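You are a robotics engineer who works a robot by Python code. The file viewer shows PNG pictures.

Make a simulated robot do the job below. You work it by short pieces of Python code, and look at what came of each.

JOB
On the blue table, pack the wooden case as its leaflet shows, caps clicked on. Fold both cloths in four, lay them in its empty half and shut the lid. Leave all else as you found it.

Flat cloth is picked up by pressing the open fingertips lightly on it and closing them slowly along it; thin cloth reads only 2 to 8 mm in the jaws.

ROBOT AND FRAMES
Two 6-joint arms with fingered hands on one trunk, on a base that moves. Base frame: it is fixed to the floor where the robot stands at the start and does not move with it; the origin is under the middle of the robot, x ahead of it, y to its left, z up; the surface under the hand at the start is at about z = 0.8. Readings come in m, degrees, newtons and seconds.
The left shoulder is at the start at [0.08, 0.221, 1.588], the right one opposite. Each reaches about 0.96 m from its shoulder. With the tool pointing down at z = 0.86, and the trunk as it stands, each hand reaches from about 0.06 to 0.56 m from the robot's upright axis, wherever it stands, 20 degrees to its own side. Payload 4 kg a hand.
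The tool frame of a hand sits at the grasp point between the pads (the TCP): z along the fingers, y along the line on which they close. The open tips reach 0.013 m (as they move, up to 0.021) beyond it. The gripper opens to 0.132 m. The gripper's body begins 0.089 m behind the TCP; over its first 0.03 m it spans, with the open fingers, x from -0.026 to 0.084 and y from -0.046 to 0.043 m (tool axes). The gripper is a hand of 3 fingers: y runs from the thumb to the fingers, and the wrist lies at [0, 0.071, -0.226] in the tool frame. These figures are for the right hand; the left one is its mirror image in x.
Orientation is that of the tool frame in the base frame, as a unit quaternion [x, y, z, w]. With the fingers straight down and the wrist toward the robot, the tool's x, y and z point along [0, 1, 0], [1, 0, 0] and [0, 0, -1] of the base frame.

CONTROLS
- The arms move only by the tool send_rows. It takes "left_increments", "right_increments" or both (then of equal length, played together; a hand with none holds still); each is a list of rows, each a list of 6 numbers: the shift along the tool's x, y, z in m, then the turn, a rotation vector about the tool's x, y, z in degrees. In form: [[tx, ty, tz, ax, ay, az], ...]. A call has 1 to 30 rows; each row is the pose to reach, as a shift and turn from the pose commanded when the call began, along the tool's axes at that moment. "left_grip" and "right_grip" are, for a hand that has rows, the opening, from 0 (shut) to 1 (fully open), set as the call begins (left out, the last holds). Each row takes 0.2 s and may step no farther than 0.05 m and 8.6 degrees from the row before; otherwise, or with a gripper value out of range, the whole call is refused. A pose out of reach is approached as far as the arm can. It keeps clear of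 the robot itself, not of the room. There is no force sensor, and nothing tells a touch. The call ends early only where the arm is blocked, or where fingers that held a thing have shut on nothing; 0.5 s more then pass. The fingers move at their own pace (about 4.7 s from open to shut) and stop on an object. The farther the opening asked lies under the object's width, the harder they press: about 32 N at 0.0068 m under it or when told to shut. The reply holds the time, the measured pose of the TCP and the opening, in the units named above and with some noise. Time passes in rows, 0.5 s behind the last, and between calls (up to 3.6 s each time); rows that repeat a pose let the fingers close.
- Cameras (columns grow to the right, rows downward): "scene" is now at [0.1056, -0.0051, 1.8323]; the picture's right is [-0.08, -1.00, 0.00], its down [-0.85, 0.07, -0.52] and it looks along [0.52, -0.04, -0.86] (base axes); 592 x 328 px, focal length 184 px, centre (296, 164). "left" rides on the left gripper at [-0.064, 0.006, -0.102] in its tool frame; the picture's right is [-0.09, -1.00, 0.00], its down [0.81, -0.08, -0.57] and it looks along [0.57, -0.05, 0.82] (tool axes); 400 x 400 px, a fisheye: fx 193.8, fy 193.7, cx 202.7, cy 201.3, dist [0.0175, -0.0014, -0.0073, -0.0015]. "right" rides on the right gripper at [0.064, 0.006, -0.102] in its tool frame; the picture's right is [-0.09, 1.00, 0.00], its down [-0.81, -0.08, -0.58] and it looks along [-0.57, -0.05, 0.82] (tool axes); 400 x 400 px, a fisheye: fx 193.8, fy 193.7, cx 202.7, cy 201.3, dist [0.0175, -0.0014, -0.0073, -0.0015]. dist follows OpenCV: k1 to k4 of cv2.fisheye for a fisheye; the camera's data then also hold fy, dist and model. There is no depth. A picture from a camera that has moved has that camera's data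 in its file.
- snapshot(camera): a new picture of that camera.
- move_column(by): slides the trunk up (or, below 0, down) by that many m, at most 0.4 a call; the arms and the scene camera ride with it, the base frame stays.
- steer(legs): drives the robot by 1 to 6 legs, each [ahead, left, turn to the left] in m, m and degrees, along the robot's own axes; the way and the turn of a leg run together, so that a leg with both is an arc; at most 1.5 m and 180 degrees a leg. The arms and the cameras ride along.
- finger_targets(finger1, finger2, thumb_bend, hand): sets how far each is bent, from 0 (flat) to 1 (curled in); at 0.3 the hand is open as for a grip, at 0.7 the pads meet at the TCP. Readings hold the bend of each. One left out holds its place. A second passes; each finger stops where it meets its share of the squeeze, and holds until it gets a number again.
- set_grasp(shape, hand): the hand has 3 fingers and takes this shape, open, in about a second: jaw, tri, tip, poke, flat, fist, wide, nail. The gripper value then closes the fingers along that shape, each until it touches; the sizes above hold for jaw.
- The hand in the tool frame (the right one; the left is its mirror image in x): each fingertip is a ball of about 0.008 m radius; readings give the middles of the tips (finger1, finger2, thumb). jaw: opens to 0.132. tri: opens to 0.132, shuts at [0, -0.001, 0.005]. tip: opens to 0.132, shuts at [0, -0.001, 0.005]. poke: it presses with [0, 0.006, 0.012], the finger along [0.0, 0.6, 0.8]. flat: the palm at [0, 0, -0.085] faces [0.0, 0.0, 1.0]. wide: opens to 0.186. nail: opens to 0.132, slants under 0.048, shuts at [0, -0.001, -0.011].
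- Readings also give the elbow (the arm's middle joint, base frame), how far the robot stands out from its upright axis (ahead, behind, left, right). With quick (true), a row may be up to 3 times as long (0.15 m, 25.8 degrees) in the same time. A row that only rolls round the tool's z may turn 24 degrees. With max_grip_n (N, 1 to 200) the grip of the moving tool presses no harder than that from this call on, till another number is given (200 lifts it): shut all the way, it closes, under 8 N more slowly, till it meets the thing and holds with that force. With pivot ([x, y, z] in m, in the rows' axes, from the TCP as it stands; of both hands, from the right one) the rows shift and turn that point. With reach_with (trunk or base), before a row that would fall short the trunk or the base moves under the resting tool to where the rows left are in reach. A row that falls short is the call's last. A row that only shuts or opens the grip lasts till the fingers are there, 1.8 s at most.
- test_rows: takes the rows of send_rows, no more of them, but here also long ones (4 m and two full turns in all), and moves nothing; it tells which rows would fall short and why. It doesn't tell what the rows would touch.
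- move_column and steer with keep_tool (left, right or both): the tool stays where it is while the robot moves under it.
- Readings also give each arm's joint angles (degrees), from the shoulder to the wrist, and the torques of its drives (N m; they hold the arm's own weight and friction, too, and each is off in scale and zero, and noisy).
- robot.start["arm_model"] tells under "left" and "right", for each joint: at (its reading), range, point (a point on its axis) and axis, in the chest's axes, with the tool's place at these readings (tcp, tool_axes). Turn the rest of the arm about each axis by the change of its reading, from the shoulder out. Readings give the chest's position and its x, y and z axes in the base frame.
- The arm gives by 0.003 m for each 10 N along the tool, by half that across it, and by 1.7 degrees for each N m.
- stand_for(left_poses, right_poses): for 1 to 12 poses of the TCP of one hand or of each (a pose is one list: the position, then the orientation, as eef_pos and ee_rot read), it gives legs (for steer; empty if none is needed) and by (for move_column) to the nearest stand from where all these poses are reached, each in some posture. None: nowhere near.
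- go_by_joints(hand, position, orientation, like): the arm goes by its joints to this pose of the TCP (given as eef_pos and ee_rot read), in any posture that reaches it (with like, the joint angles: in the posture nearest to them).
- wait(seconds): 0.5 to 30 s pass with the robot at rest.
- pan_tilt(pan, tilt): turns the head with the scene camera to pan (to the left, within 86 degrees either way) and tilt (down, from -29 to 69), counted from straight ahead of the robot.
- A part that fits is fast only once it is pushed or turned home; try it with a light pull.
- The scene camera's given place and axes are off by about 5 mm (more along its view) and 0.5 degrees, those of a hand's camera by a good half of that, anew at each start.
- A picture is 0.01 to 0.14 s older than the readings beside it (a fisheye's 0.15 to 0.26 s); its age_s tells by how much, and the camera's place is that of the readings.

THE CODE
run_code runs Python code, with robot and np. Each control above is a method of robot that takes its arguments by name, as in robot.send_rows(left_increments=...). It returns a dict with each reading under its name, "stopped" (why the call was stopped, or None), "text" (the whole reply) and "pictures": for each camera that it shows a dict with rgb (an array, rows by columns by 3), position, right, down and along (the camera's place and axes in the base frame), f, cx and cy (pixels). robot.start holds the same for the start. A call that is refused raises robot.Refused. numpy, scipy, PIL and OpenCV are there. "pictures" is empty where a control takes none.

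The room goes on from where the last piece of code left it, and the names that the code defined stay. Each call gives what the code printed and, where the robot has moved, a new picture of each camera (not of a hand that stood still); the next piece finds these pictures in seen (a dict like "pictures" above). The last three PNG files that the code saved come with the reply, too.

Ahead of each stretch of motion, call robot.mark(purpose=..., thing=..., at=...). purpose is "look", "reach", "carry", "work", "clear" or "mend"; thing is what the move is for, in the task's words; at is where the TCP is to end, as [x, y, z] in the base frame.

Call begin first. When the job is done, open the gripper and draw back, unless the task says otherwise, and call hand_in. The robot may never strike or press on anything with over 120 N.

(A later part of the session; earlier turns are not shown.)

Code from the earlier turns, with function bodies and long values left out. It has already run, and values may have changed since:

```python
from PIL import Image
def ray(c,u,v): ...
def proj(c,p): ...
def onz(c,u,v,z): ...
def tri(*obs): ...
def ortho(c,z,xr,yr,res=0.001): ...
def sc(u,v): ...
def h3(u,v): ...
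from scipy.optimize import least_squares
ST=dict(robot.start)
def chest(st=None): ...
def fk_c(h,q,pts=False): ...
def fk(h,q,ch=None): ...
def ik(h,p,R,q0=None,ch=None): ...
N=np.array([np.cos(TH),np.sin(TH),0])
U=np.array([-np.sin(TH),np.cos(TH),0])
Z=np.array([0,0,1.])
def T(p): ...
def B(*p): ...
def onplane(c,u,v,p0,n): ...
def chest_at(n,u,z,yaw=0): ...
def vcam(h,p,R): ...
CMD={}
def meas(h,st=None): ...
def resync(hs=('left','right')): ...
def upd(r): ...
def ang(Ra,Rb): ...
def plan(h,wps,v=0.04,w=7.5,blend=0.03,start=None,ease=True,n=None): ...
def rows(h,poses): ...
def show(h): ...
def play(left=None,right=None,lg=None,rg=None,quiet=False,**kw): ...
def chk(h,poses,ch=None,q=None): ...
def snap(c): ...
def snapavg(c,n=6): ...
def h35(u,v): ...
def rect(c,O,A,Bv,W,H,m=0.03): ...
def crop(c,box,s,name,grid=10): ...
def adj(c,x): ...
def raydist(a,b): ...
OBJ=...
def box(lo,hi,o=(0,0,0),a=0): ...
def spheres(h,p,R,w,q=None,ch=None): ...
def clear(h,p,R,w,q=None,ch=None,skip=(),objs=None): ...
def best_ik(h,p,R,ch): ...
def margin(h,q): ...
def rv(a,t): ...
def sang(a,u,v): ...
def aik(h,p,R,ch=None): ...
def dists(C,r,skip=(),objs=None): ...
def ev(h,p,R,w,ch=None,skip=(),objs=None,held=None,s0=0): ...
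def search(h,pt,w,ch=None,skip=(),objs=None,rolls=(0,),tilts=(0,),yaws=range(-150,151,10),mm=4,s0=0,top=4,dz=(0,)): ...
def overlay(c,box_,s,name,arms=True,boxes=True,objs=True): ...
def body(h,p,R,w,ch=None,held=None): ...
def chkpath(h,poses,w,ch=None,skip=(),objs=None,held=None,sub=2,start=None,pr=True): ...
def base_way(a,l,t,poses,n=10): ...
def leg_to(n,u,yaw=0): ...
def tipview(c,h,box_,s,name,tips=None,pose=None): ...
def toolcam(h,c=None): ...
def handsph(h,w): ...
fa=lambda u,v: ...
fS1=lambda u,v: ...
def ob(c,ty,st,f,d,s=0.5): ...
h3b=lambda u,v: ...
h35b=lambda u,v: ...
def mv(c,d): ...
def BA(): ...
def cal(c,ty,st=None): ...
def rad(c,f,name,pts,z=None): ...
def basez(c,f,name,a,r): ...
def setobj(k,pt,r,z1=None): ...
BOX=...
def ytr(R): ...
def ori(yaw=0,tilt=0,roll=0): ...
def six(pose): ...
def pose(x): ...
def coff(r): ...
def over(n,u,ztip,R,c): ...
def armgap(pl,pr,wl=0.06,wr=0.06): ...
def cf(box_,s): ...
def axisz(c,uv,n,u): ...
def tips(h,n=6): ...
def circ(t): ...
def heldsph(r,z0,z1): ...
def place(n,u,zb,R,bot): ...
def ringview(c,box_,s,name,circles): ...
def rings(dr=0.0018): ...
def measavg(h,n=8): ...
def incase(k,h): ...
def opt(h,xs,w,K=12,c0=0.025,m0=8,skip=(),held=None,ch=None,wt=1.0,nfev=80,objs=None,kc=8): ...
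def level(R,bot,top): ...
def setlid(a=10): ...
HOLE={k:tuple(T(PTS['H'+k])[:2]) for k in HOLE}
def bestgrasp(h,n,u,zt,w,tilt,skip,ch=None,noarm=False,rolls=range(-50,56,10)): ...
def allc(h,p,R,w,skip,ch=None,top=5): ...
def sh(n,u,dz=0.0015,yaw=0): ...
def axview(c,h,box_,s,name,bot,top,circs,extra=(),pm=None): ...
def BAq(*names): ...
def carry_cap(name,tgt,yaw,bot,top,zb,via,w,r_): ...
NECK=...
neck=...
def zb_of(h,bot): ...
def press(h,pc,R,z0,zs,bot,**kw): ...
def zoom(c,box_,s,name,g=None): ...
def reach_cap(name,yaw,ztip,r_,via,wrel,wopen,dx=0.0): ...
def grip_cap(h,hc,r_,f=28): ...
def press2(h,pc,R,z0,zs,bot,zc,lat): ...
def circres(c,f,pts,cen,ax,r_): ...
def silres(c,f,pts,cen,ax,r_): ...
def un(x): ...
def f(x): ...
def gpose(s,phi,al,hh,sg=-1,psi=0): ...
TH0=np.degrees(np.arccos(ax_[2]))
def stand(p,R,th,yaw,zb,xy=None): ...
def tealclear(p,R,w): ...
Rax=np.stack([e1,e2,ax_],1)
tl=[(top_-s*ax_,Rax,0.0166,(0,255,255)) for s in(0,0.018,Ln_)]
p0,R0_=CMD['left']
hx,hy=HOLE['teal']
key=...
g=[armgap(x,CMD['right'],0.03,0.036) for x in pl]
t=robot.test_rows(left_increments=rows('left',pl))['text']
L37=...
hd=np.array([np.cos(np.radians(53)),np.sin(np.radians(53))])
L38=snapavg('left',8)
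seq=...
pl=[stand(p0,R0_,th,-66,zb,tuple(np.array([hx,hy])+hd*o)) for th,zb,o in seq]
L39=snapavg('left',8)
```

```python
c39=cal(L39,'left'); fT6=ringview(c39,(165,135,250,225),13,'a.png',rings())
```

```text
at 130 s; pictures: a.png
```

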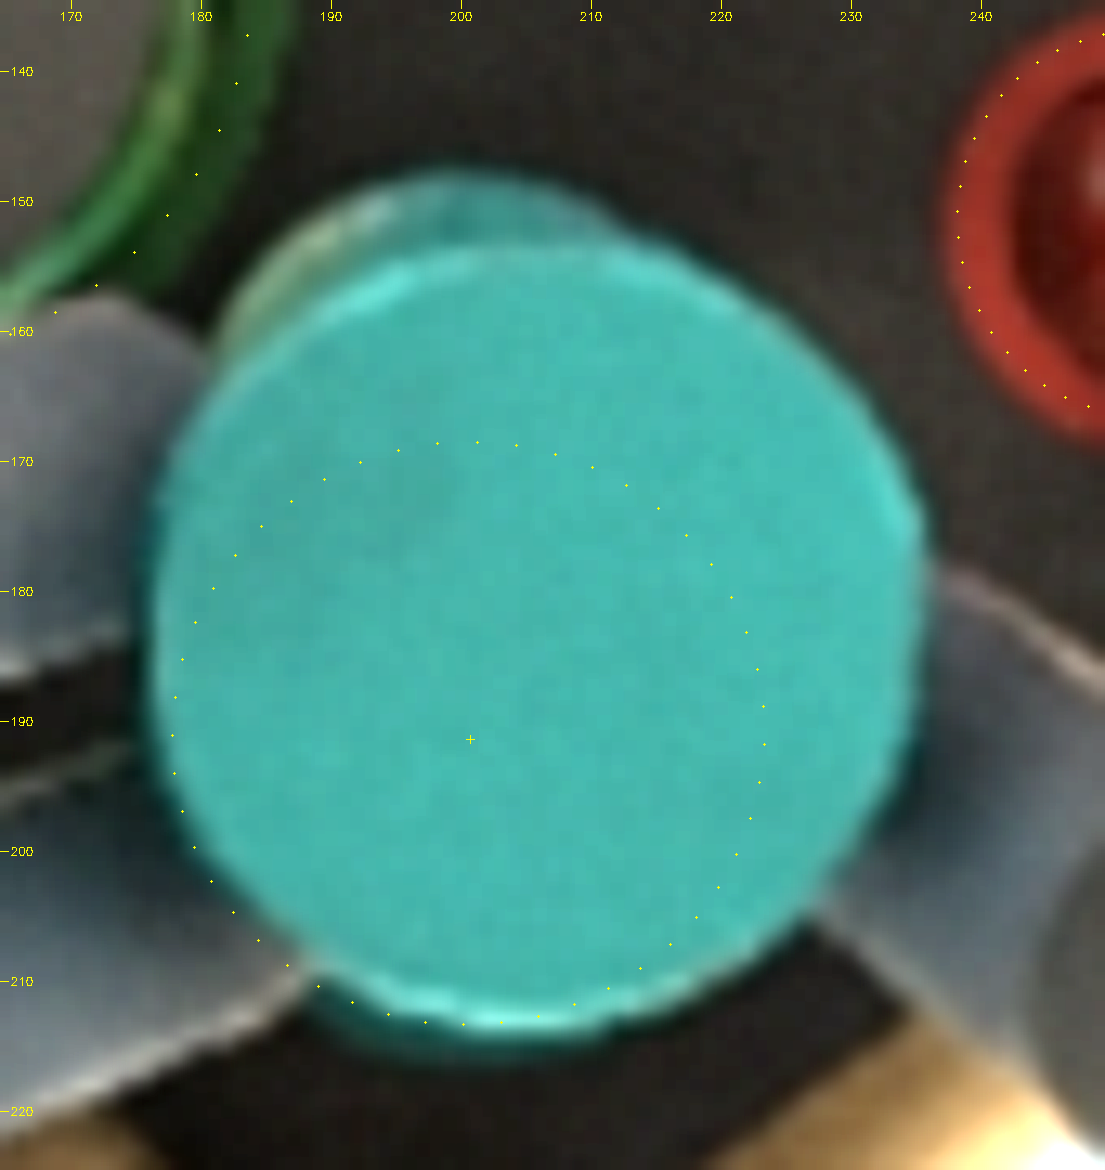

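```python
def fitcyl(c,f_,toppts,basepts,r_,Ln,top0,ax0,zfoam=None):
    def un2(x):
        a=ax0+x[3]*N+x[4]*U; return top0+x[:3],a/np.linalg.norm(a)
    def f(x):
        t,a=un2(x); b=t-Ln*a; o=np.r_[circres(c,f_,toppts,t,a,r_+0.0002),circres(c,f_,basepts,b,a,r_+0.0002)]
        if zfoam: o=np.r_[o,(b[2]-r_*np.sqrt(1-a[2]**2)-zfoam)*700]
        return o
    r=least_squares(f,np.zeros(5),x_scale=[.001]*3+[.02]*2); t,a=un2(r.x); print('top',T(t),'base',T(t-Ln*a),'tilt',np.degrees(np.arccos(a[2])).round(1),np.abs(r.fun).round(1)); return t,t-Ln*a
tT,bT=fitcyl(c39,fT6,[(146,640),(165,500),(690,262),(850,390),(922,560),(900,770),(800,920),(650,1015),(510,1035),(330,975),(200,830)],[(213,340),(250,265),(350,195),(470,170),(580,197)],0.0166,0.0675,B(0.412,0.128,0.892),B(-0.1,-0.1,1),0.8262)
pm,Rm=meas('left'); botT2=Rm.T@(bT-pm); topT2=Rm.T@(tT-pm); print(botT2,topT2,np.degrees(np.arccos((botT2-topT2)[2]/0.0675)))
Rl=level(CMD['left'][1],botT2,topT2); print(ytr(Rl),ytr(CMD['left'][1]))
```

```text
top [0.4144 0.1325 0.8939] base [0.4182 0.1375 0.8267] tilt 5.4 [1.1 0.5 0.6 0.2 0.6 0.7 0.2 0.6 0.7 0.1 1.2 1.1 1.  0.1 0.4 0.3 0.7]
[0.0067 0.0035 0.0545] [-0.0128  0.0014 -0.01  ] 16.95017915524789
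[138.0166  -1.7767 -16.8595] [137.8852  -1.1234 -22.0478]
at 130 s; pictures: none, as the robot has not moved
```

```python
p1,R1_=CMD['left']; paT=place(hx,hy-0.0003,0.831,Rl,botT2)
pl=[(p1+Z*0.006,R1_),(p1+Z*0.012,R1_)]+plan('left',[(paT,Rl)],start=(p1+Z*0.012,R1_),n=4)+[(paT,Rl)]
chkpath('left',pl,0.03,skip=('teal',)); print([armgap(x,CMD['right'],0.03,0.036) for x in pl],ev('left',paT-Z*0.025,Rl,0.045,None,('teal',)))
robot.mark(purpose='mend',thing='teal bottle',at=paT.tolist())
r=play(left=pl); print(ST['left_fingertips'])
L40=snapavg('left',8); pm,Rm=meas('left'); a=Rm@(topT2-botT2); a/=np.linalg.norm(a); e=np.cross(a,U); e/=np.linalg.norm(e); Rax2=np.stack([e,np.cross(a,e),a],1)
fT7=ringview(cal(L40,'left'),(165,135,250,225),13,'a.png',rings()+[(pm+Rm@x,Rax2,0.0166,(0,255,255)) for x in(botT2,topT2)])
```

```text
left 7 rows: m30/14green m30/16leaf m30/13leaf m30/8leaf m30/5leaf m30/3leaf m30/3leaf
[0.036, 0.032, 0.031, 0.029, 0.028, 0.028, 0.028] (30.7, -0.0008, 'cfront', 0)
left T [0.3999 0.1116 0.8847] err [-0.      0.0005 -0.0005] ang 0.4 w 0.0254 q [-77.2, 2.9, 0.0, 73.7, -43.8, -55.0, -132.2]
[[-0.0116, 0.024, 0.0051], [0.0119, 0.0165, 0.0046], [0.0002, -0.0186, 0.0022]]
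at 132 s; pictures: scene, left, a.png
```

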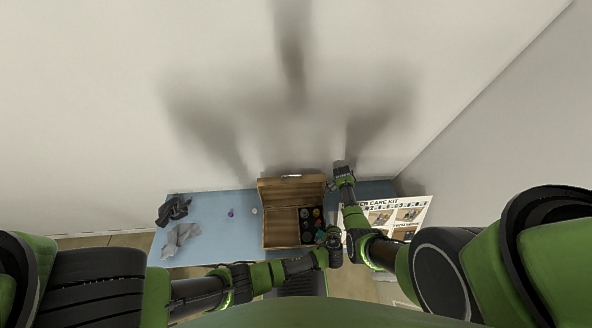

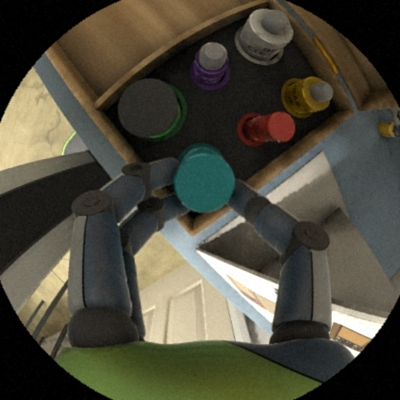

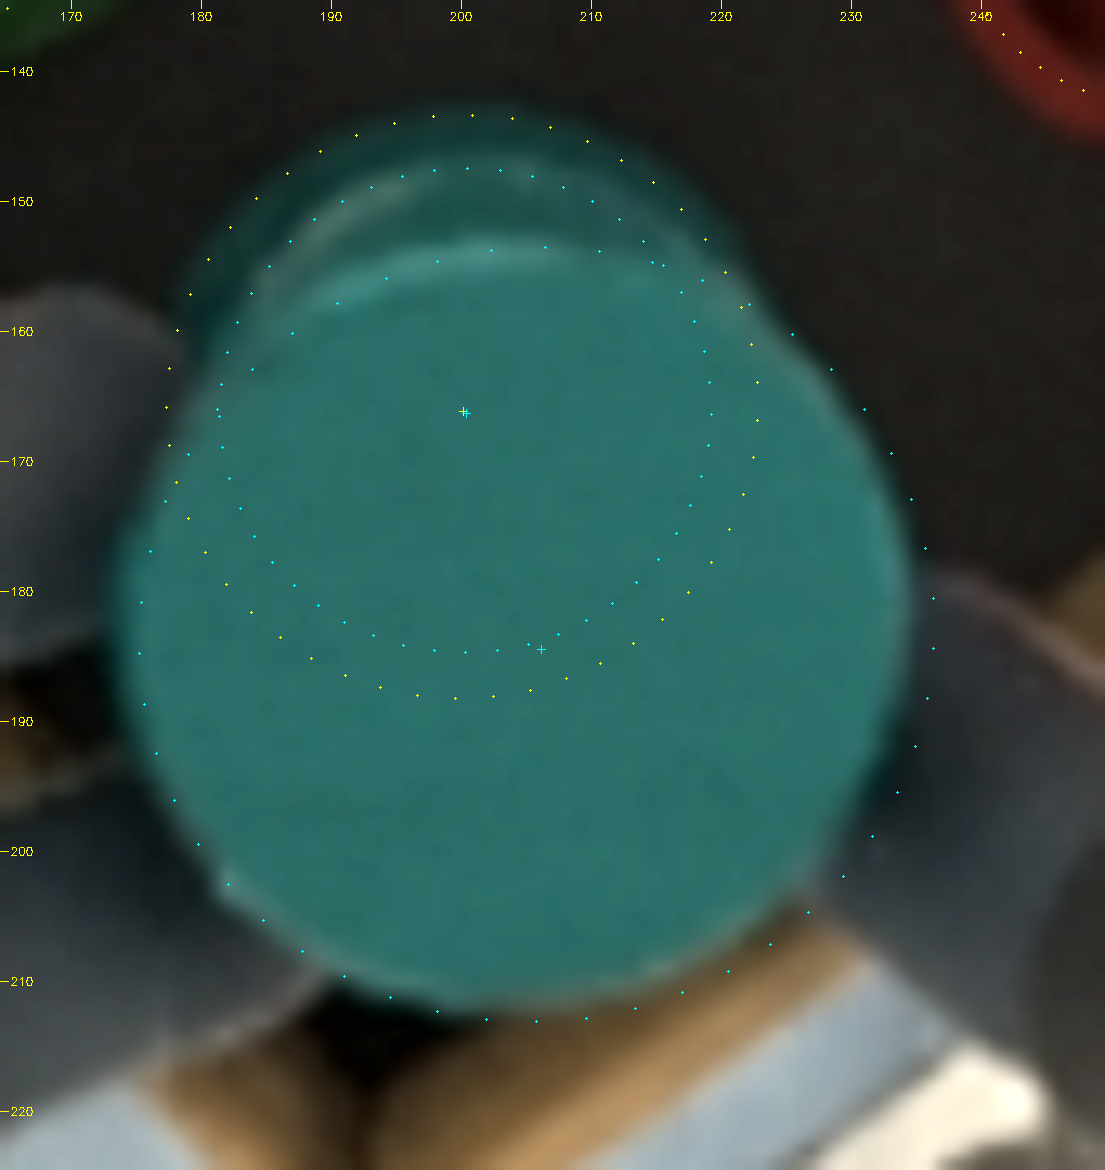

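```python
botT2=botT2+[-0.0007,-0.0009,0]; topT2=topT2+[-0.0004,0.0011,0]
for yw in(0,5,10,15,-5):
    R=level(rv(Z,np.radians(yw))@Rl,botT2,topT2); print(yw,[(allc('left',place(hx,hy,z,R,botT2),R,0.03,('teal',),top=2)[0],armgap((place(hx,hy,z,R,botT2),R),CMD['right'],0.03,0.036)) for z in(0.828,0.808)])
```

```text
0 [([('leaf', 18, 2), ('cfront', 0, 23)], 0.024), ([('cfront', 0, 4), ('leaf', 19, 6)], 0.038)]
5 [([('leaf', 18, 6), ('cfront', 0, 23)], 0.018), ([('cfront', 0, 4), ('leaf', 19, 7)], 0.033)]
10 [([('leaf', 19, 8), ('cfront', 0, 23)], 0.012), ([('cfront', 0, 5), ('leaf', 27, 7)], 0.027)]
15 [([('leaf', 19, 10), ('cfront', 0, 23)], 0.006), ([('leaf', 27, 3), ('cfront', 0, 5)], 0.023)]
-5 [([('leaf', 18, 0), ('cfront', 0, 23)], 0.031), ([('leaf', 18, 3), ('cfront', 0, 4)], 0.044)]
at 132 s; pictures: none, as the robot has not moved
```

```python
R3_=level(rv(Z,np.radians(3.5))@Rl,botT2,topT2); R7_=level(rv(Z,np.radians(7))@Rl,botT2,topT2)
pl=[(place(hx,hy-0.0004,z,R,botT2),R) for z,R in((0.830,R3_),(0.828,R7_),(0.824,R7_),(0.819,R7_),(0.814,R7_),(0.810,R7_),(0.809,R7_))]
robot.mark(purpose='mend',thing='teal bottle',at=pl[-1][0].tolist())
r=play(left=pl); print(ST['left_fingertips'],ST['left_joint torques'])
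L41=snapavg('left',8)
ringview(cal(L41,'left'),(140,120,280,240),7,'a.png',rings())
```

```text
left T [0.4015 0.1102 0.8631] err [0.0002 0.0005 0.0001] ang 0.4 w 0.0254 q [-76.5, 7.3, 0.0, 64.9, -44.8, -57.0, -124.8]
[[-0.0116, 0.024, 0.0051], [0.0119, 0.0165, 0.0046], [0.0002, -0.0186, 0.0022]] [0.01, 10.32, 0.33, 8.53, -0.93, 0.03, 0.0]
at 134 s; pictures: scene, left, a.png
```

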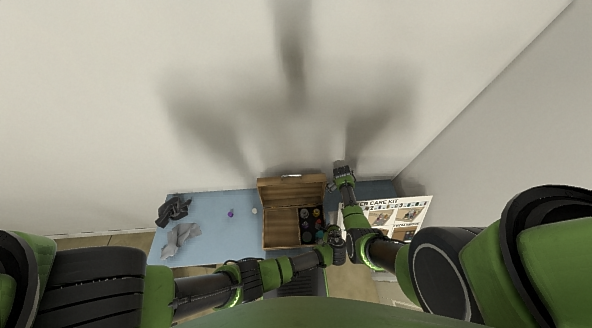

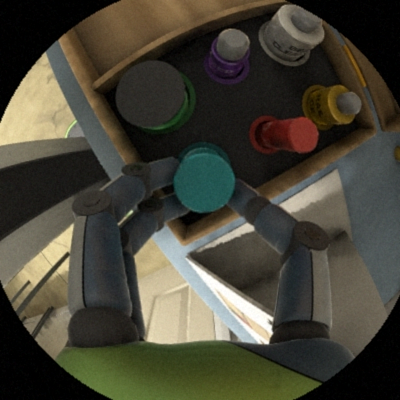

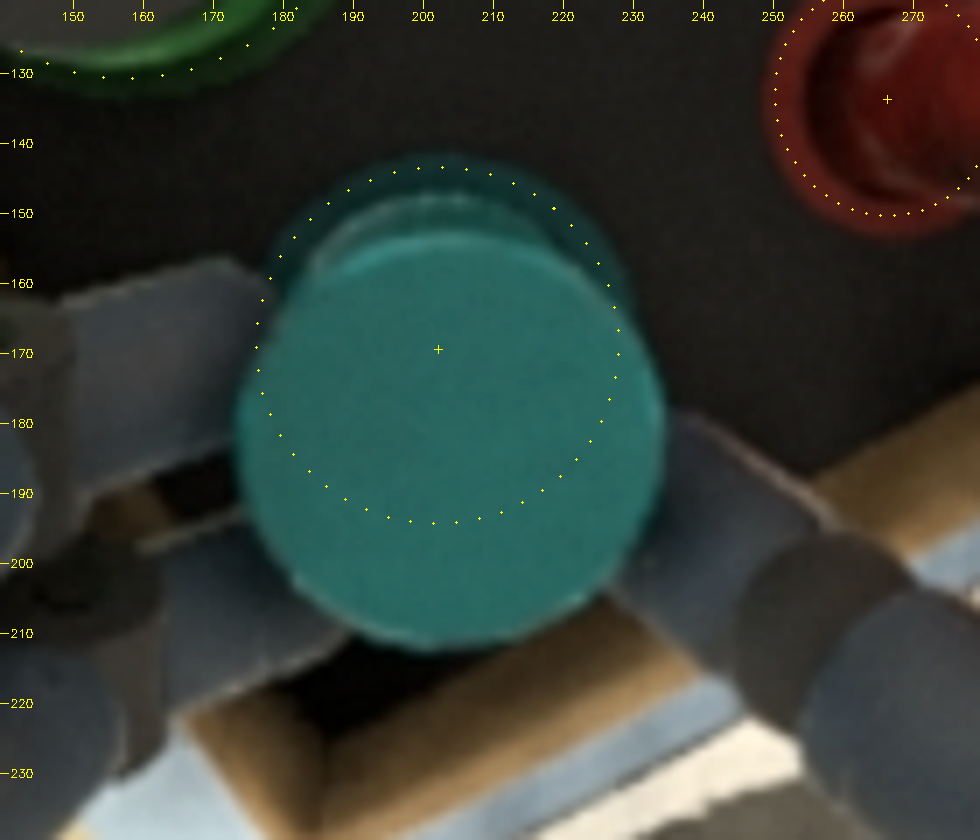

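```python
print(BOX.keys() if hasattr(BOX,'keys') else BOX); print(OBJ)
print(six(CMD['left']),six(CMD['right']),ST['left_width'],ST['right_width'],ST['t'])
from PIL import Image
for c in ['scene','left','right']:
    im=snapavg(c,4); Image.fromarray(np.clip(im['rgb'],0,255).astype(np.uint8)).resize((im['rgb'].shape[1]*2,im['rgb'].shape[0]*2),Image.LANCZOS).save(c+'.png')
```

```text
dict_keys(['table', 'wall', 'rwall', 'foam', 'cfront', 'cback', 'cright', 'cleft', 'div', 'handle', 'leaf', 'lidp', 'lidr', 'lidl', 'lidt', 'lidb'])
{'purple': [np.float64(0.4643112916287194), np.float64(0.18559524223225626), 0.012, 0.805, 0.869], 'red': [np.float64(0.4641272856813401), np.float64(0.11980276590769501), 0.0098, 0.805, 0.881], 'white': [np.float64(0.5238447939323119), np.float64(0.18577081247166505), 0.0185, 0.805, 0.876], 'green': [np.float64(0.4047500031162701), np.float64(0.18539759205543524), 0.022, 0.805, 0.8565], 'teal': [np.float64(0.404801846726244), np.float64(0.11961317319385366), 0.0166, 0.805, 0.873], 'yellow': [np.float64(0.5244657010421594), np.float64(0.1196477455708954), 0.015, 0.805, 0.8740000000000001], 'purplecap': [np.float64(0.5542021999887448), np.float64(0.5908541419068956), 0.0125, 0.798, np.float64(0.8256424000405728)], 'whitecap': [np.float64(0.5650379729354567), np.float64(0.46040077637867854), 0.013, 0.798, np.float64(0.8188083081248557)], 'yellowcap': [np.float64(0.6573771571705643), np.float64(0.012710062498018258), 0.0108, 0.798, np.float64(0.8286978804355887)]}
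[  0.4013   0.1097   0.863  145.0205  -0.0789 -16.6154] [  0.6585   0.01     0.8547 125.      11.5     -8.    ] 0.0254 0.0363 133.8
at 134 s; pictures: scene.png, left.png, right.png
```

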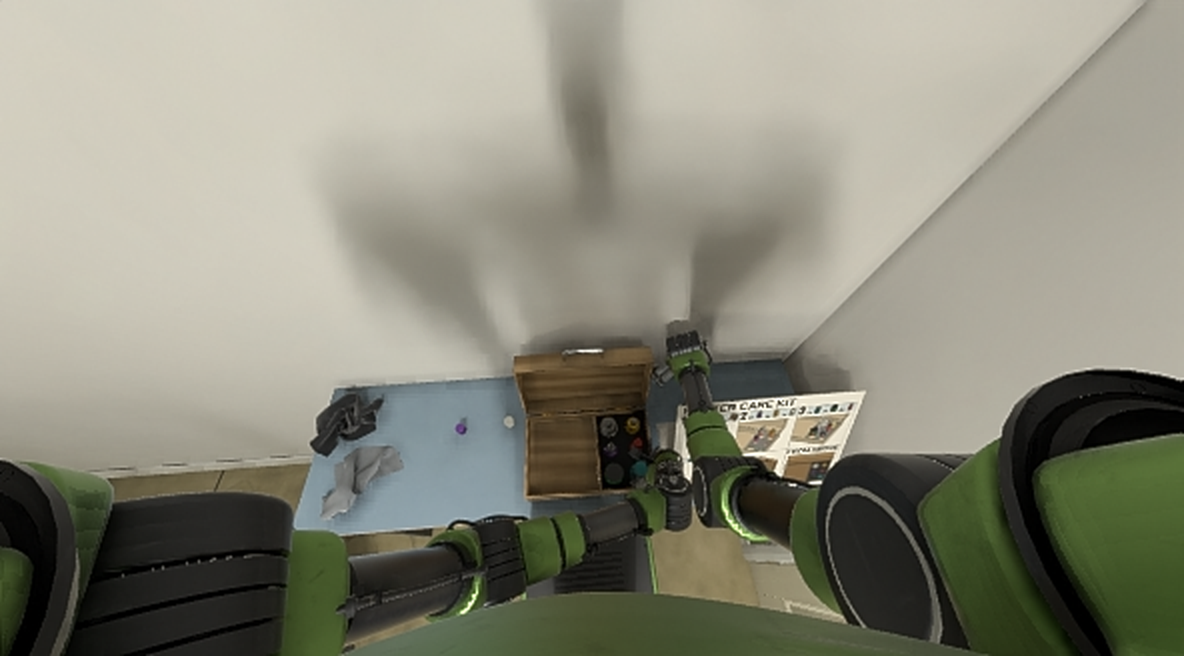

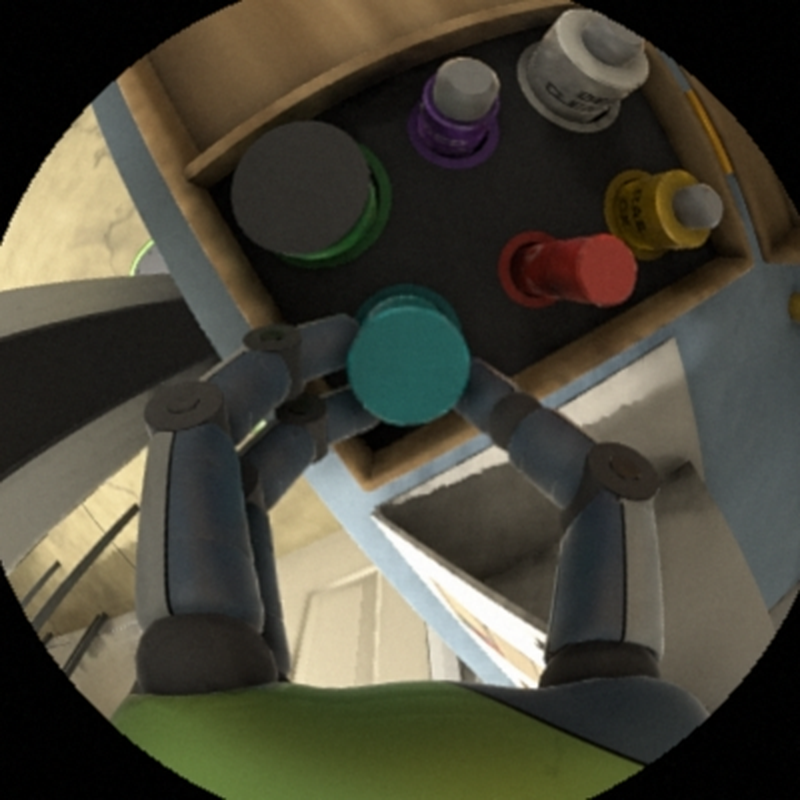

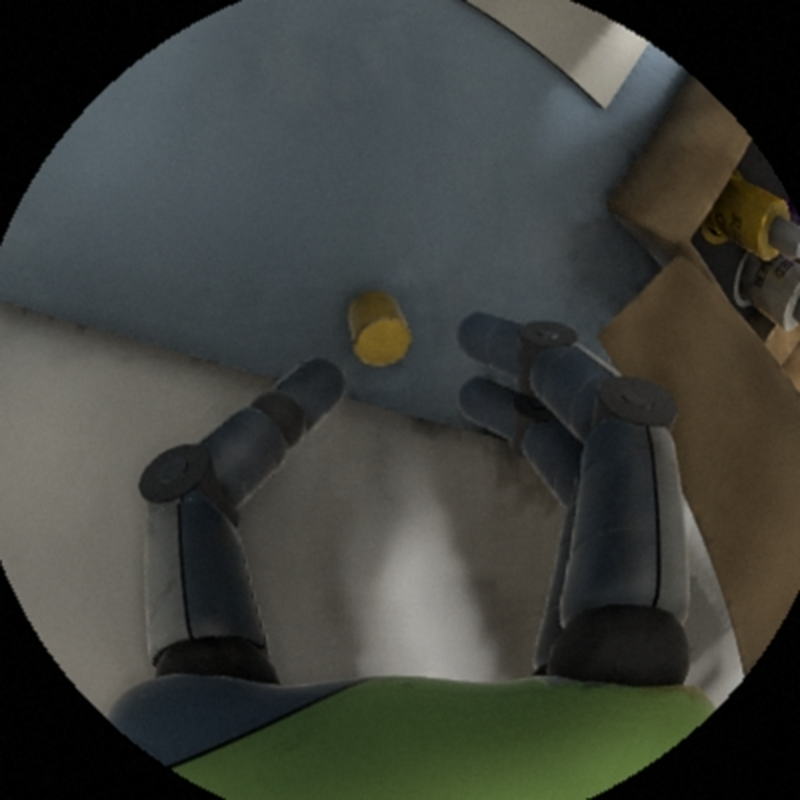

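```python
import time
print(allc('left',*CMD['left'],0.048,('teal',)))
robot.mark(purpose='clear',thing='teal bottle',at=[float(x) for x in CMD['left'][0]])
r=play(left=[CMD['left']]*2,lg=0.048/0.132)
print(ST['left_width'],ST['left_fingertips'])
```

```text
([('cfront', 0, 3), ('leaf', 19, 7), ('cright', 14, 7), ('foam', 0, 21), ('green', 7, 22)], array([ -76.,    7.,    0.,   65.,  -45.,  -56., -125.]))
left T [0.4018 0.1103 0.8634] err [0.0005 0.0006 0.0004] ang 0.5 w 0.0485 q [-76.4, 7.3, 0.0, 65.0, -44.7, -57.0, -125.0]
0.0485 [[-0.0115, 0.0306, 0.0046], [0.0124, 0.0323, 0.0052], [-0.0004, -0.0327, 0.0041]]
at 136 s; pictures: scene, left
```

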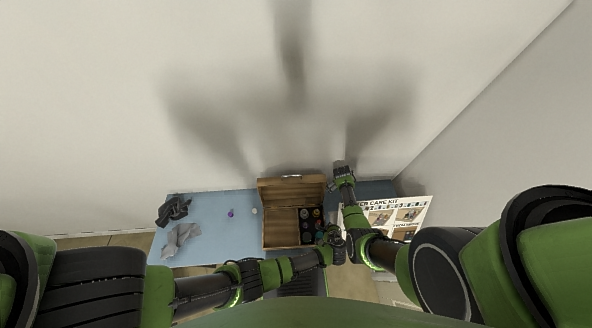

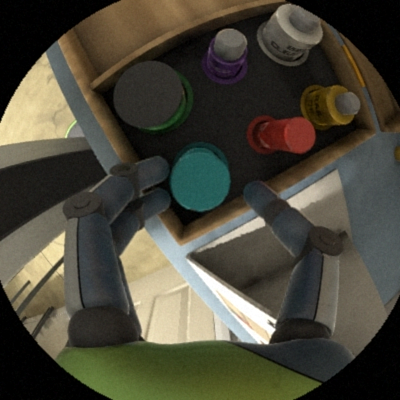

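```python
OBJ['teal'][4]=0.886
p0,R0_=CMD['left']; x0=six(CMD['left']); print(x0)
R=ori(-160); r_=0.0122
pg=over(*OBJ['purplecap'][:2],0.815,R,coff(r_))-B(0.0005,0.0005,0)
for y in (-160,-150,-135,-120,-100):
    print(y,ev('left',pg,ori(y),0.04,skip=('table','purplecap')),ev('left',pg+Z*0.07,ori(y),0.04,skip=('table','purplecap')), ev('left',B(*NECK['purple'],0.87),ori(y),0.025,skip=('purple',)),ev('left',B(*NECK['purple'],0.91),ori(y),0.025,skip=('purple',)),armgap((B(*NECK['purple'],0.87),ori(y)),CMD['right'],0.025,0.036))
for dz,du,ro in [(0.015,0,-16.6),(0.03,0.002,-16.6),(0.045,0.01,-16),(0.05,0.04,-12),(0.05,0.08,-8)]:
    print(dz,du,allc('left',p0+B(0,du,dz),ori(145,0,ro),0.048,()), armgap((p0+B(0,du,dz),ori(145,0,ro)),CMD['right'],0.048,0.036))
```

```text
[  0.4013   0.1097   0.863  145.0205  -0.0789 -16.6154]
-160 (-0.6, 0.0924, 'whitecap', 1) (-2.3, 0.0966, 'wall', 18) (42.3, 0.0088, 'green', 7) (36.9, 0.0286, 'white', 14) 0.062
-150 (22.5, 0.0864, 'whitecap', 2) (16.0, 0.1003, 'wall', 18) (36.1, 0.0082, 'green', 7) (30.5, 0.03, 'white', 14) 0.052
-135 (48.9, 0.078, 'whitecap', 2) (39.3, 0.1046, 'whitecap', 0) (27.5, 0.0092, 'green', 7) (21.7, 0.0329, 'white', 14) 0.04
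-120 (62.4, 0.0721, 'whitecap', 2) (56.5, 0.102, 'whitecap', 0) (20.1, 0.0124, 'green', 7) (13.8, 0.0324, 'red', 0) 0.031
-100 (52.6, 0.0696, 'whitecap', 2) (42.9, 0.0932, 'lidl', 38) (12.4, 0.0153, 'red', 2) (5.3, 0.0342, 'red', 0) 0.021
0.015 0 ([('teal', 7, 5), ('leaf', 19, 7), ('cfront', 0, 18), ('cright', 14, 22), ('red', 14, 27)], array([ -76.,    6.,    0.,   69.,  -43.,  -58., -127.])) 0.018
0.03 0.002 ([('leaf', 18, 7), ('teal', 7, 7), ('red', 14, 27), ('cfront', 0, 33), ('cright', 14, 37)], array([ -76.,    5.,    0.,   73.,  -42.,  -61., -130.])) 0.009
0.045 0.01 ([('teal', 14, 13), ('leaf', 18, 15), ('red', 14, 29), ('green', 7, 46), ('cfront', 0, 48)], array([ -75.,    3.,    0.,   78.,  -40.,  -62., -132.])) 0.006
0.05 0.04 ([('teal', 14, 16), ('red', 14, 31), ('green', 0, 46), ('leaf', 18, 48), ('cfront', 0, 54)], array([ -72.,   -4.,    0.,   87.,  -36.,  -60., -135.])) 0.035
0.05 0.08 ([('teal', 14, 38), ('purple', 14, 39), ('green', 14, 44), ('red', 14, 52), ('cfront', 0, 54)], array([ -67.,  -11.,    0.,   94.,  -32.,  -55., -139.])) 0.08
at 136 s; pictures: none, as the robot has not moved
```

```python
for dz,du,y,t,ro in [(0.015,0.001,145,0,-16.6),(0.03,0.004,145,0,-16.6),(0.03,0.003,148,0,-16.6),(0.03,0.003,150,0,-18),(0.03,0.003,148,-4,-16.6),(0.03,0.003,148,4,-16.6),(0.03,0.003,145,0,-20),(0.042,0.015,152,0,-16),(0.05,0.05,160,0,-12)]:
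    ps=(p0+B(0,du,dz),ori(y,t,ro)); print(dz,du,y,t,ro,allc('left',*ps,0.048,(),top=3)[0], armgap(ps,CMD['right'],0.048,0.036))
print(armgap(CMD['left'],CMD['right'],0.048,0.036))
```

```text
0.015 0.001 145 0 -16.6 [('teal', 7, 5), ('leaf', 19, 8), ('cfront', 0, 18)] 0.019
0.03 0.004 145 0 -16.6 [('teal', 7, 8), ('leaf', 18, 9), ('red', 14, 26)] 0.01
0.03 0.003 148 0 -16.6 [('teal', 7, 8), ('leaf', 18, 10), ('red', 14, 25)] 0.006
0.03 0.003 150 0 -18 [('teal', 14, 9), ('leaf', 18, 10), ('red', 14, 24)] 0.003
0.03 0.003 148 -4 -16.6 [('teal', 7, 7), ('leaf', 18, 11), ('red', 14, 25)] 0.016
0.03 0.003 148 4 -16.6 [('teal', 14, 8), ('leaf', 19, 8), ('red', 14, 25)] -0.005
0.03 0.003 145 0 -20 [('leaf', 18, 5), ('teal', 7, 8), ('red', 14, 26)] 0.008
0.042 0.015 152 0 -16 [('teal', 14, 9), ('red', 14, 24), ('leaf', 18, 24)] 0.003
0.05 0.05 160 0 -12 [('teal', 14, 24), ('red', 14, 36), ('purple', 14, 45)] 0.025
0.029
at 136 s; pictures: none, as the robot has not moved
```

```python
R=ori(-135); r_=0.0122
pg=over(*OBJ['purplecap'][:2],0.8135,R,coff(r_))-B(0.0005,0.0005,0); tg=T(pg)
wps=[(p0+B(0,0.003,0.03),ori(147,-5,-16.6)),(p0+B(0.002,0.02,0.05),ori(152,-6,-14)),(B(0.43,0.24,0.918),ori(178,-2,-5)),(B(0.49,0.42,0.912),ori(-152)),(B(tg[0],tg[1],0.885),R),(pg+Z*0.002,R)]
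pl=plan('left',wps,blend=0.02)+[(pg,R)]
print(chkpath('left',pl,0.048,skip=('table',)), [armgap(x,CMD['right'],0.048,0.036) for x in pl[:8]])
m,cm=chkpath('left',pl,0.048,skip=('table','purplecap'),pr=False); g=min(armgap(x,CMD['right'],0.048,0.036) for x in pl); print(m,cm,g)
if m>3 and cm>0.002 and g>0.012:
    robot.mark(purpose='reach',thing='purple cap',at=[float(x) for x in pg])
    play(left=pl)
    im=snapavg('left',6); c=cal(im,'left'); n_,u_=OBJ['purplecap'][:2]
    ringview(c,(140,120,270,240),7,'a.png',[(B(n_,u_,z),np.eye(3),r_,(0,255,255)) for z in (0.80,0.827)])
    sc=snapavg('scene',6); zoom(sc,(240,160,380,270),7,'b.png')
```

```text
left 19 rows: m29/5teal m30/7teal m32/21teal m35/36 m39/36 m44/48 m46/64 m46/74 m45/63 m45/52 m45/52 m46/52 m46/66 m43/56 m40/49 m41/30 m44/12purpl m47/12purpl m48/12purpl
(29.8, 0.0055) [0.024, 0.017, 0.034, 0.056, 0.081, 0.107, 0.137, 0.17]
29.8 0.0055 0.017
left T [0.5556 0.5919 0.8192] err [0.0008 0.0005 0.001 ] ang 0.3 w 0.0488 q [10.4, -6.1, 0.0, 73.8, -35.9, -38.6, -123.1]
at 141 s; pictures: scene, left, a.png, b.png
```

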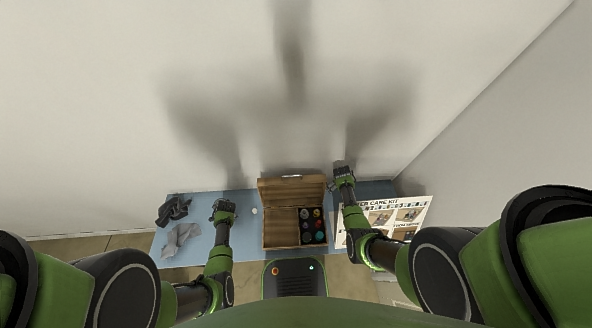

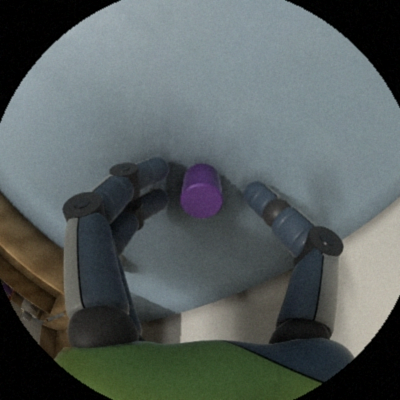

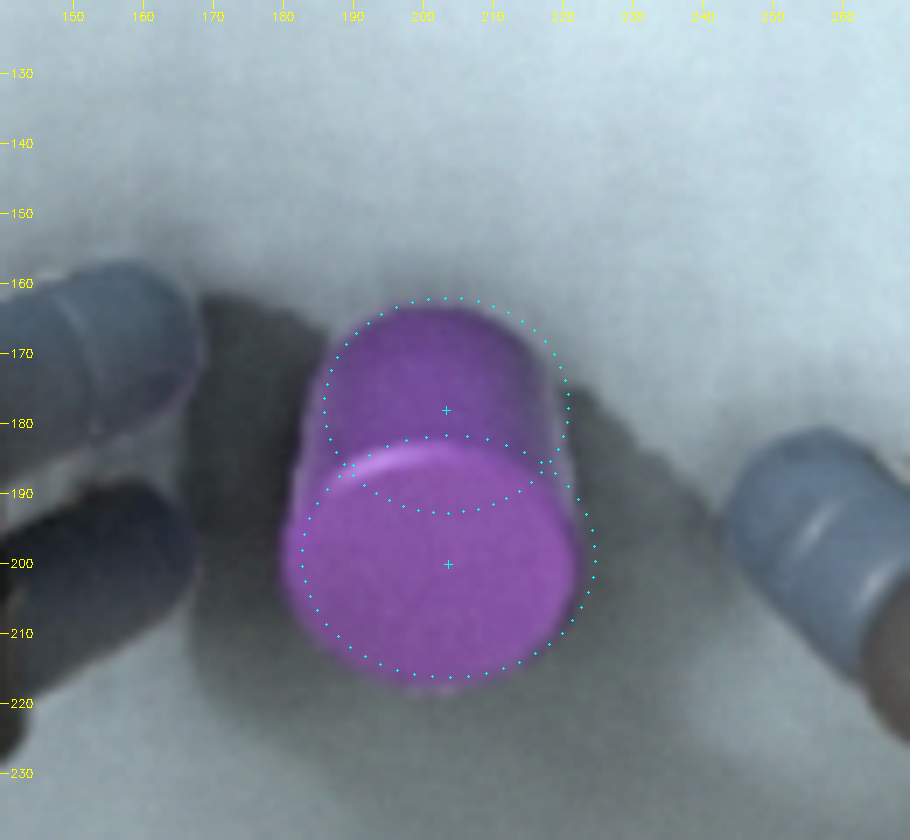

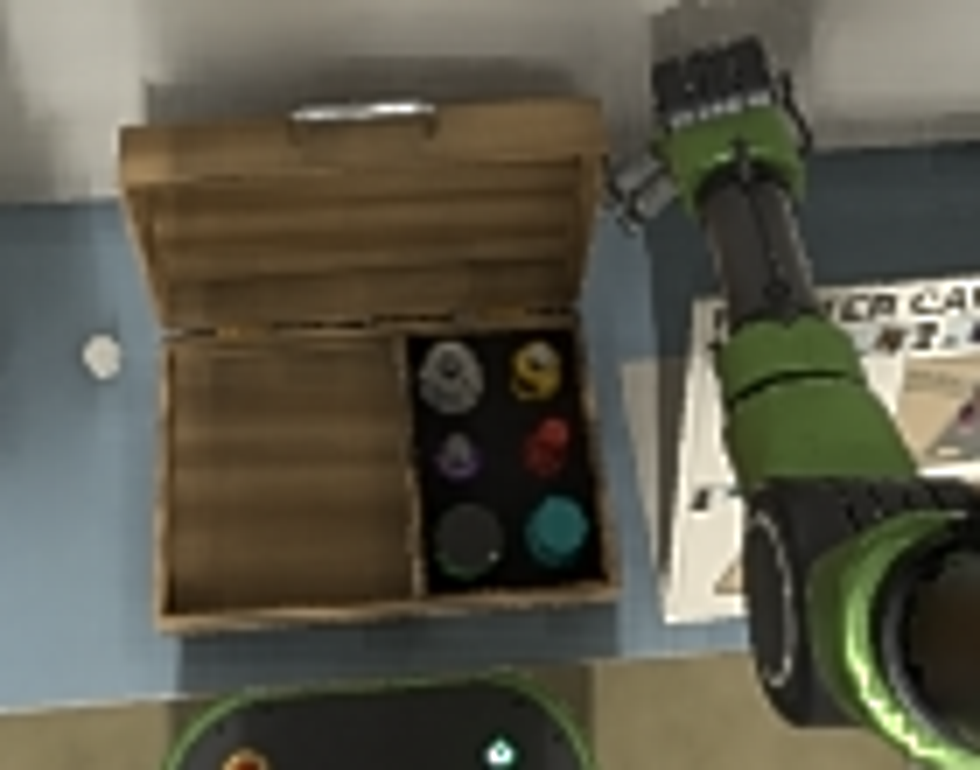

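```python
imP,fP,botP,topP=grip_cap('left',0.0265,0.0122)
```

```text
left T [0.5557 0.5918 0.8193] err [0.001  0.0004 0.0011] ang 0.3 w 0.0185 q [10.3, -6.1, 0.0, 73.8, -35.9, -38.6, -123.1]
[[-0.0118  0.0151  0.0051]
 [ 0.0122  0.0151  0.0039]
 [ 0.     -0.0146  0.0019]] (array([0.0002, 0.0027]), np.float64(0.00927472682307895)) [0.0002 0.0027 0.0193]
at 143 s; pictures: scene, left, a.png
```

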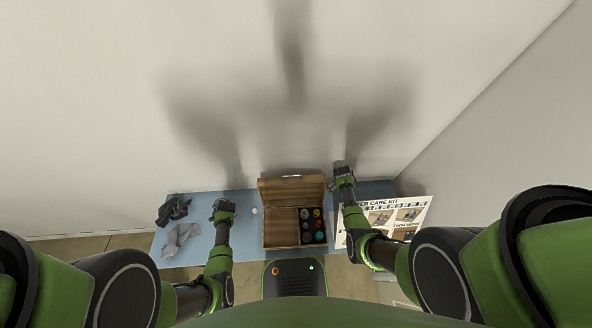

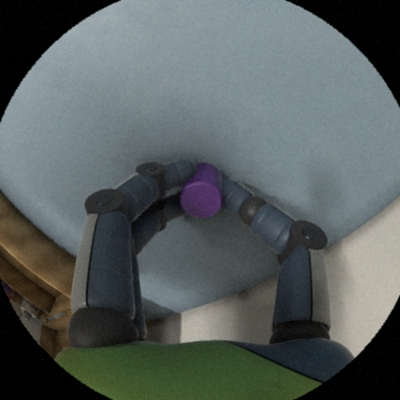

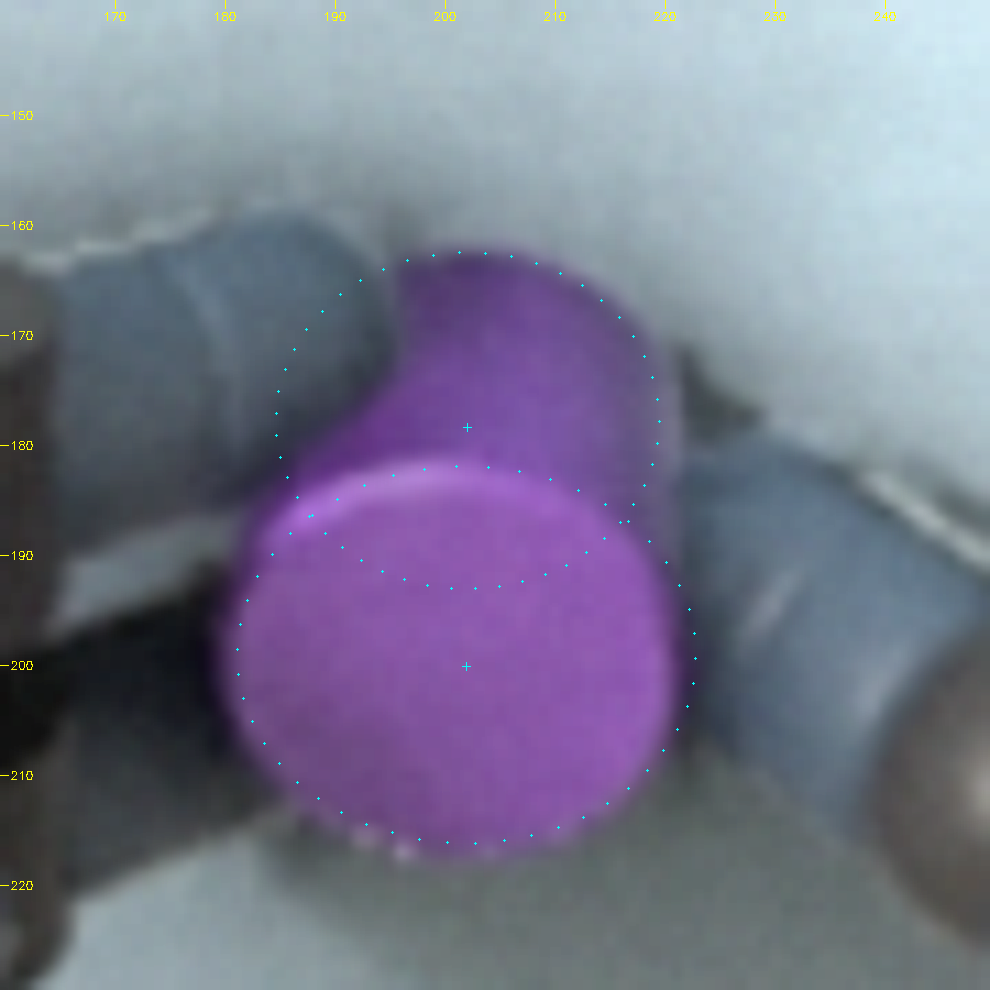

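```python
botP=np.array([0.0,0.0022,0.0193]); topP=np.array([0.0002,0.0032,0.0193-0.0265])
pl,pa,Rp,ok=carry_cap('purplecap',NECK['purple'],-135,botP,topP,0.8795,[(0.50,0.46,-135),(0.47,0.30,-135)],0.0185,0.0122)
print(ok)
if ok:
    robot.mark(purpose='carry',thing='purple cap',at=[float(x) for x in pa])
    play(left=pl); OBJ.pop('purplecap')
    im=snapavg('left',8); axview(cal(im,'left'),'left',(160,125,250,225),10,'a.png',botP,topP,((botP[2],0.0122),(topP[2],0.0122)),extra=neck('purple',[(0.8686,0.0095),(0.854,0.012)]))
```

```text
left 15 rows: m46/11table m43/38 m46/61 m50/74 m47/72 m45/61 m40/53 m34/54 m30/67 m26/74 m24/47 m22/30 m22/24purpl m23/12purpl m24/10purpl
22.6 0.0309 0.03
True
left T [0.4666 0.1872 0.8988] err [ 0.0003 -0.0007  0.0001] ang 0.3 w 0.0185 q [-58.7, 4.7, 0.0, 76.6, -37.0, -91.0, -73.8]
at 146 s; pictures: scene, left, a.png
```

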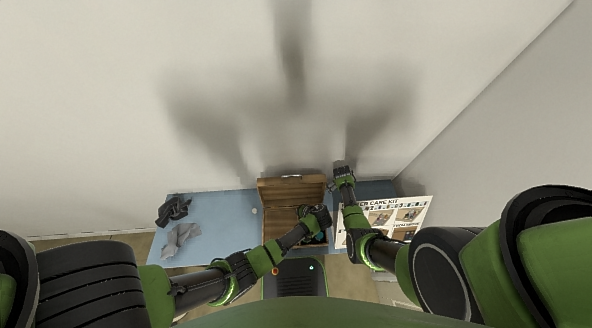

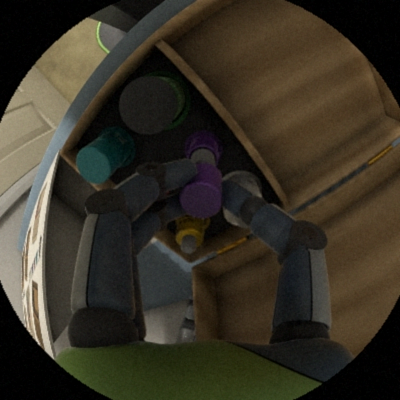

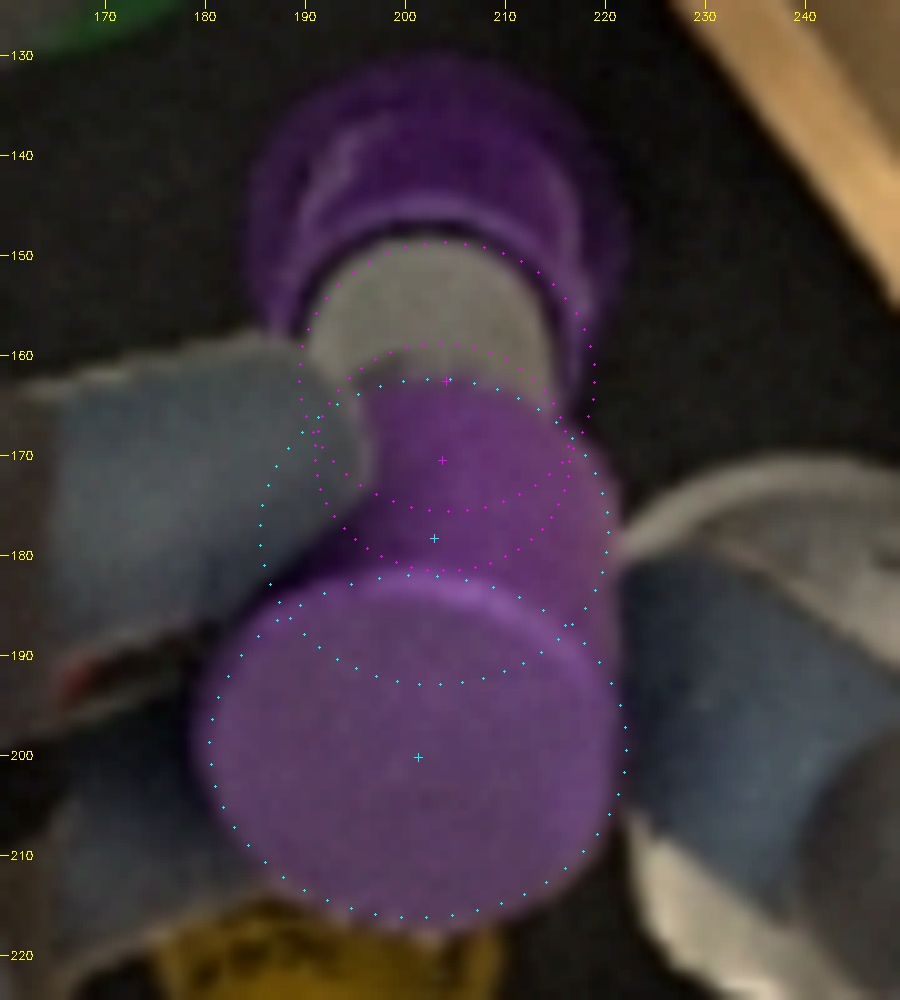

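```python
c=cal(im,'left'); p,Rm=meas('left')
for z in (0.8686,0.854,0.85,0.847):
    print(z,[proj(c,B(*NECK['purple'],z)+Rm[:,0]*rr).round(1) for rr in (0.0095,0.012)])
pcP=CMD['left'][0]+Rp[:,1]*0.0008-(Rp[:,1]*0.0008)[2]*Z; z0P=zb_of('left',botP); print(z0P)
robot.mark(purpose='work',thing='purple cap',at=[float(x) for x in pcP+Z*(0.835-z0P)])
r=press2('left',pcP,Rp,z0P,[0.873,0.866,0.860,0.855,0.851,0.847],botP,0.85,(-0.13,0.2))
im=snapavg('left',8); axview(cal(im,'left'),'left',(160,125,250,225),10,'a.png',botP,topP,((botP[2],0.0122),(topP[2],0.0122)),extra=neck('purple',[(0.826,0.017),(0.85,0.012)]))
```

```text
0.8686 [array([202.6, 181.6]), array([202.3, 184.3])]
0.854 [array([203.1, 173. ]), array([202.9, 175.6])]
0.85 [array([203.3, 170.8]), array([203. , 173.4])]
0.847 [array([203.4, 169.3]), array([203.1, 171.9])]
0.8795826355845868
cmd 0.8470  meas 0.8506  give 3.6 mm lat [-0.0001 -0.0007] ang 0.2 w 0.0198 [0.13, 5.54, 0.2, 5.73, -0.37, 0.05, 0.05]
at 148 s; pictures: scene, left, a.png
```

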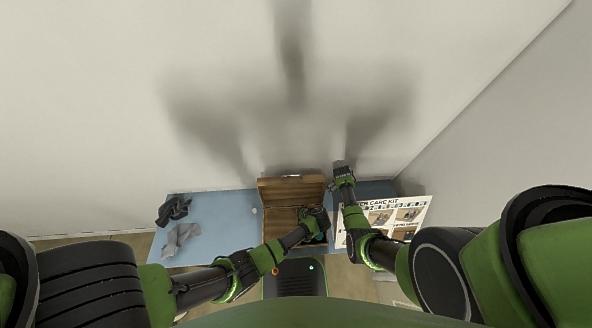

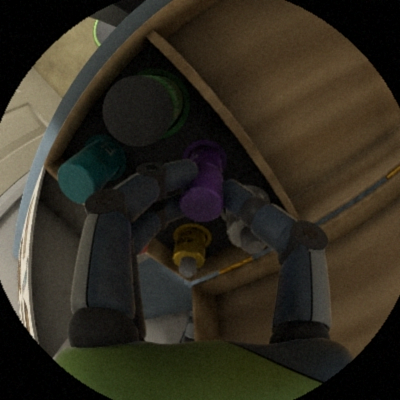

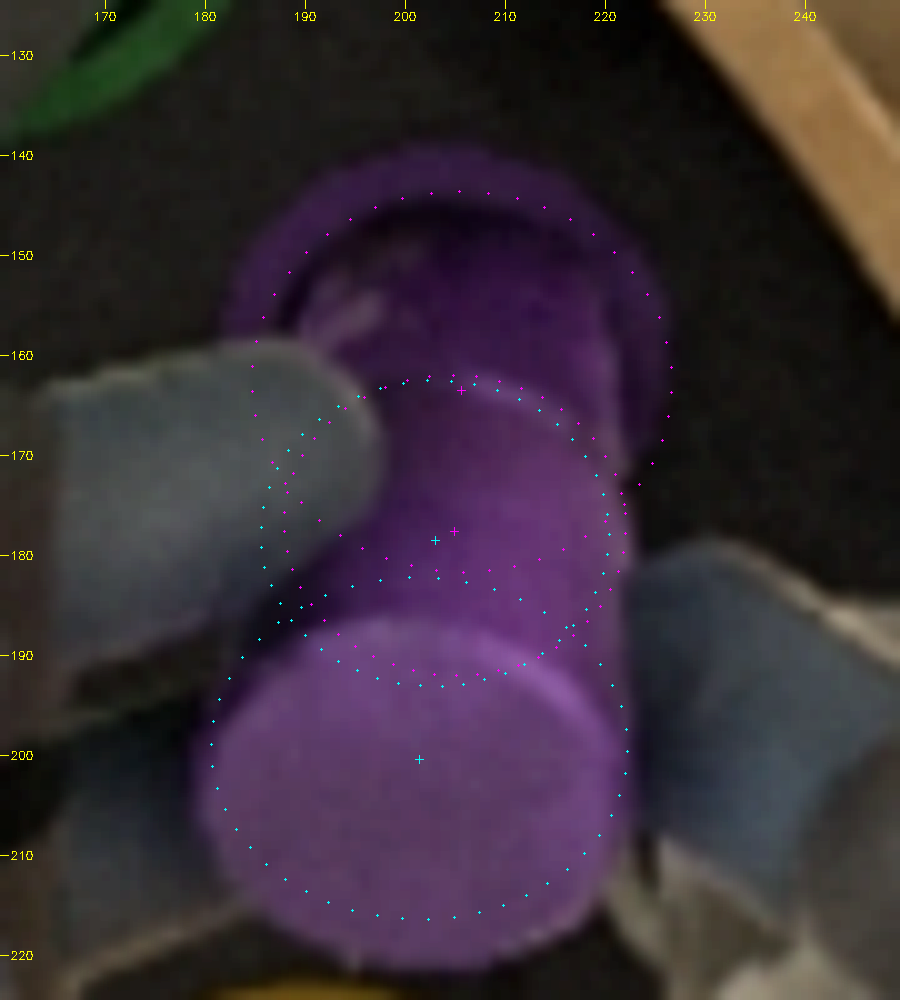

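```python
print(ST['left_fingertips'])
r=press2('left',pcP,Rp,z0P,[0.843,0.839,0.836],botP,0.85,(-0.13,0.2)); print(ST['left_fingertips'])
im=snapavg('left',8); axview(cal(im,'left'),'left',(160,125,250,235),9,'a.png',botP,topP,((botP[2],0.0122),(topP[2],0.0122)),extra=neck('purple',[(0.826,0.017),(0.854,0.012)]))
```

```text
[[-0.0121, 0.0142, 0.0038], [0.0122, 0.0137, 0.0027], [-0.0008, -0.0157, 0.0016]]
cmd 0.8360  meas 0.8477  give 11.7 mm lat [ 0.     -0.0002] ang 0.5 w 0.0205 [-0.26, -2.23, 0.11, 0.32, 0.72, 1.03, 0.25]
[[-0.0121, 0.0156, 0.004], [0.0122, 0.0137, 0.0027], [-0.0003, -0.0138, 0.0012]]
at 149 s; pictures: scene, a.png
```

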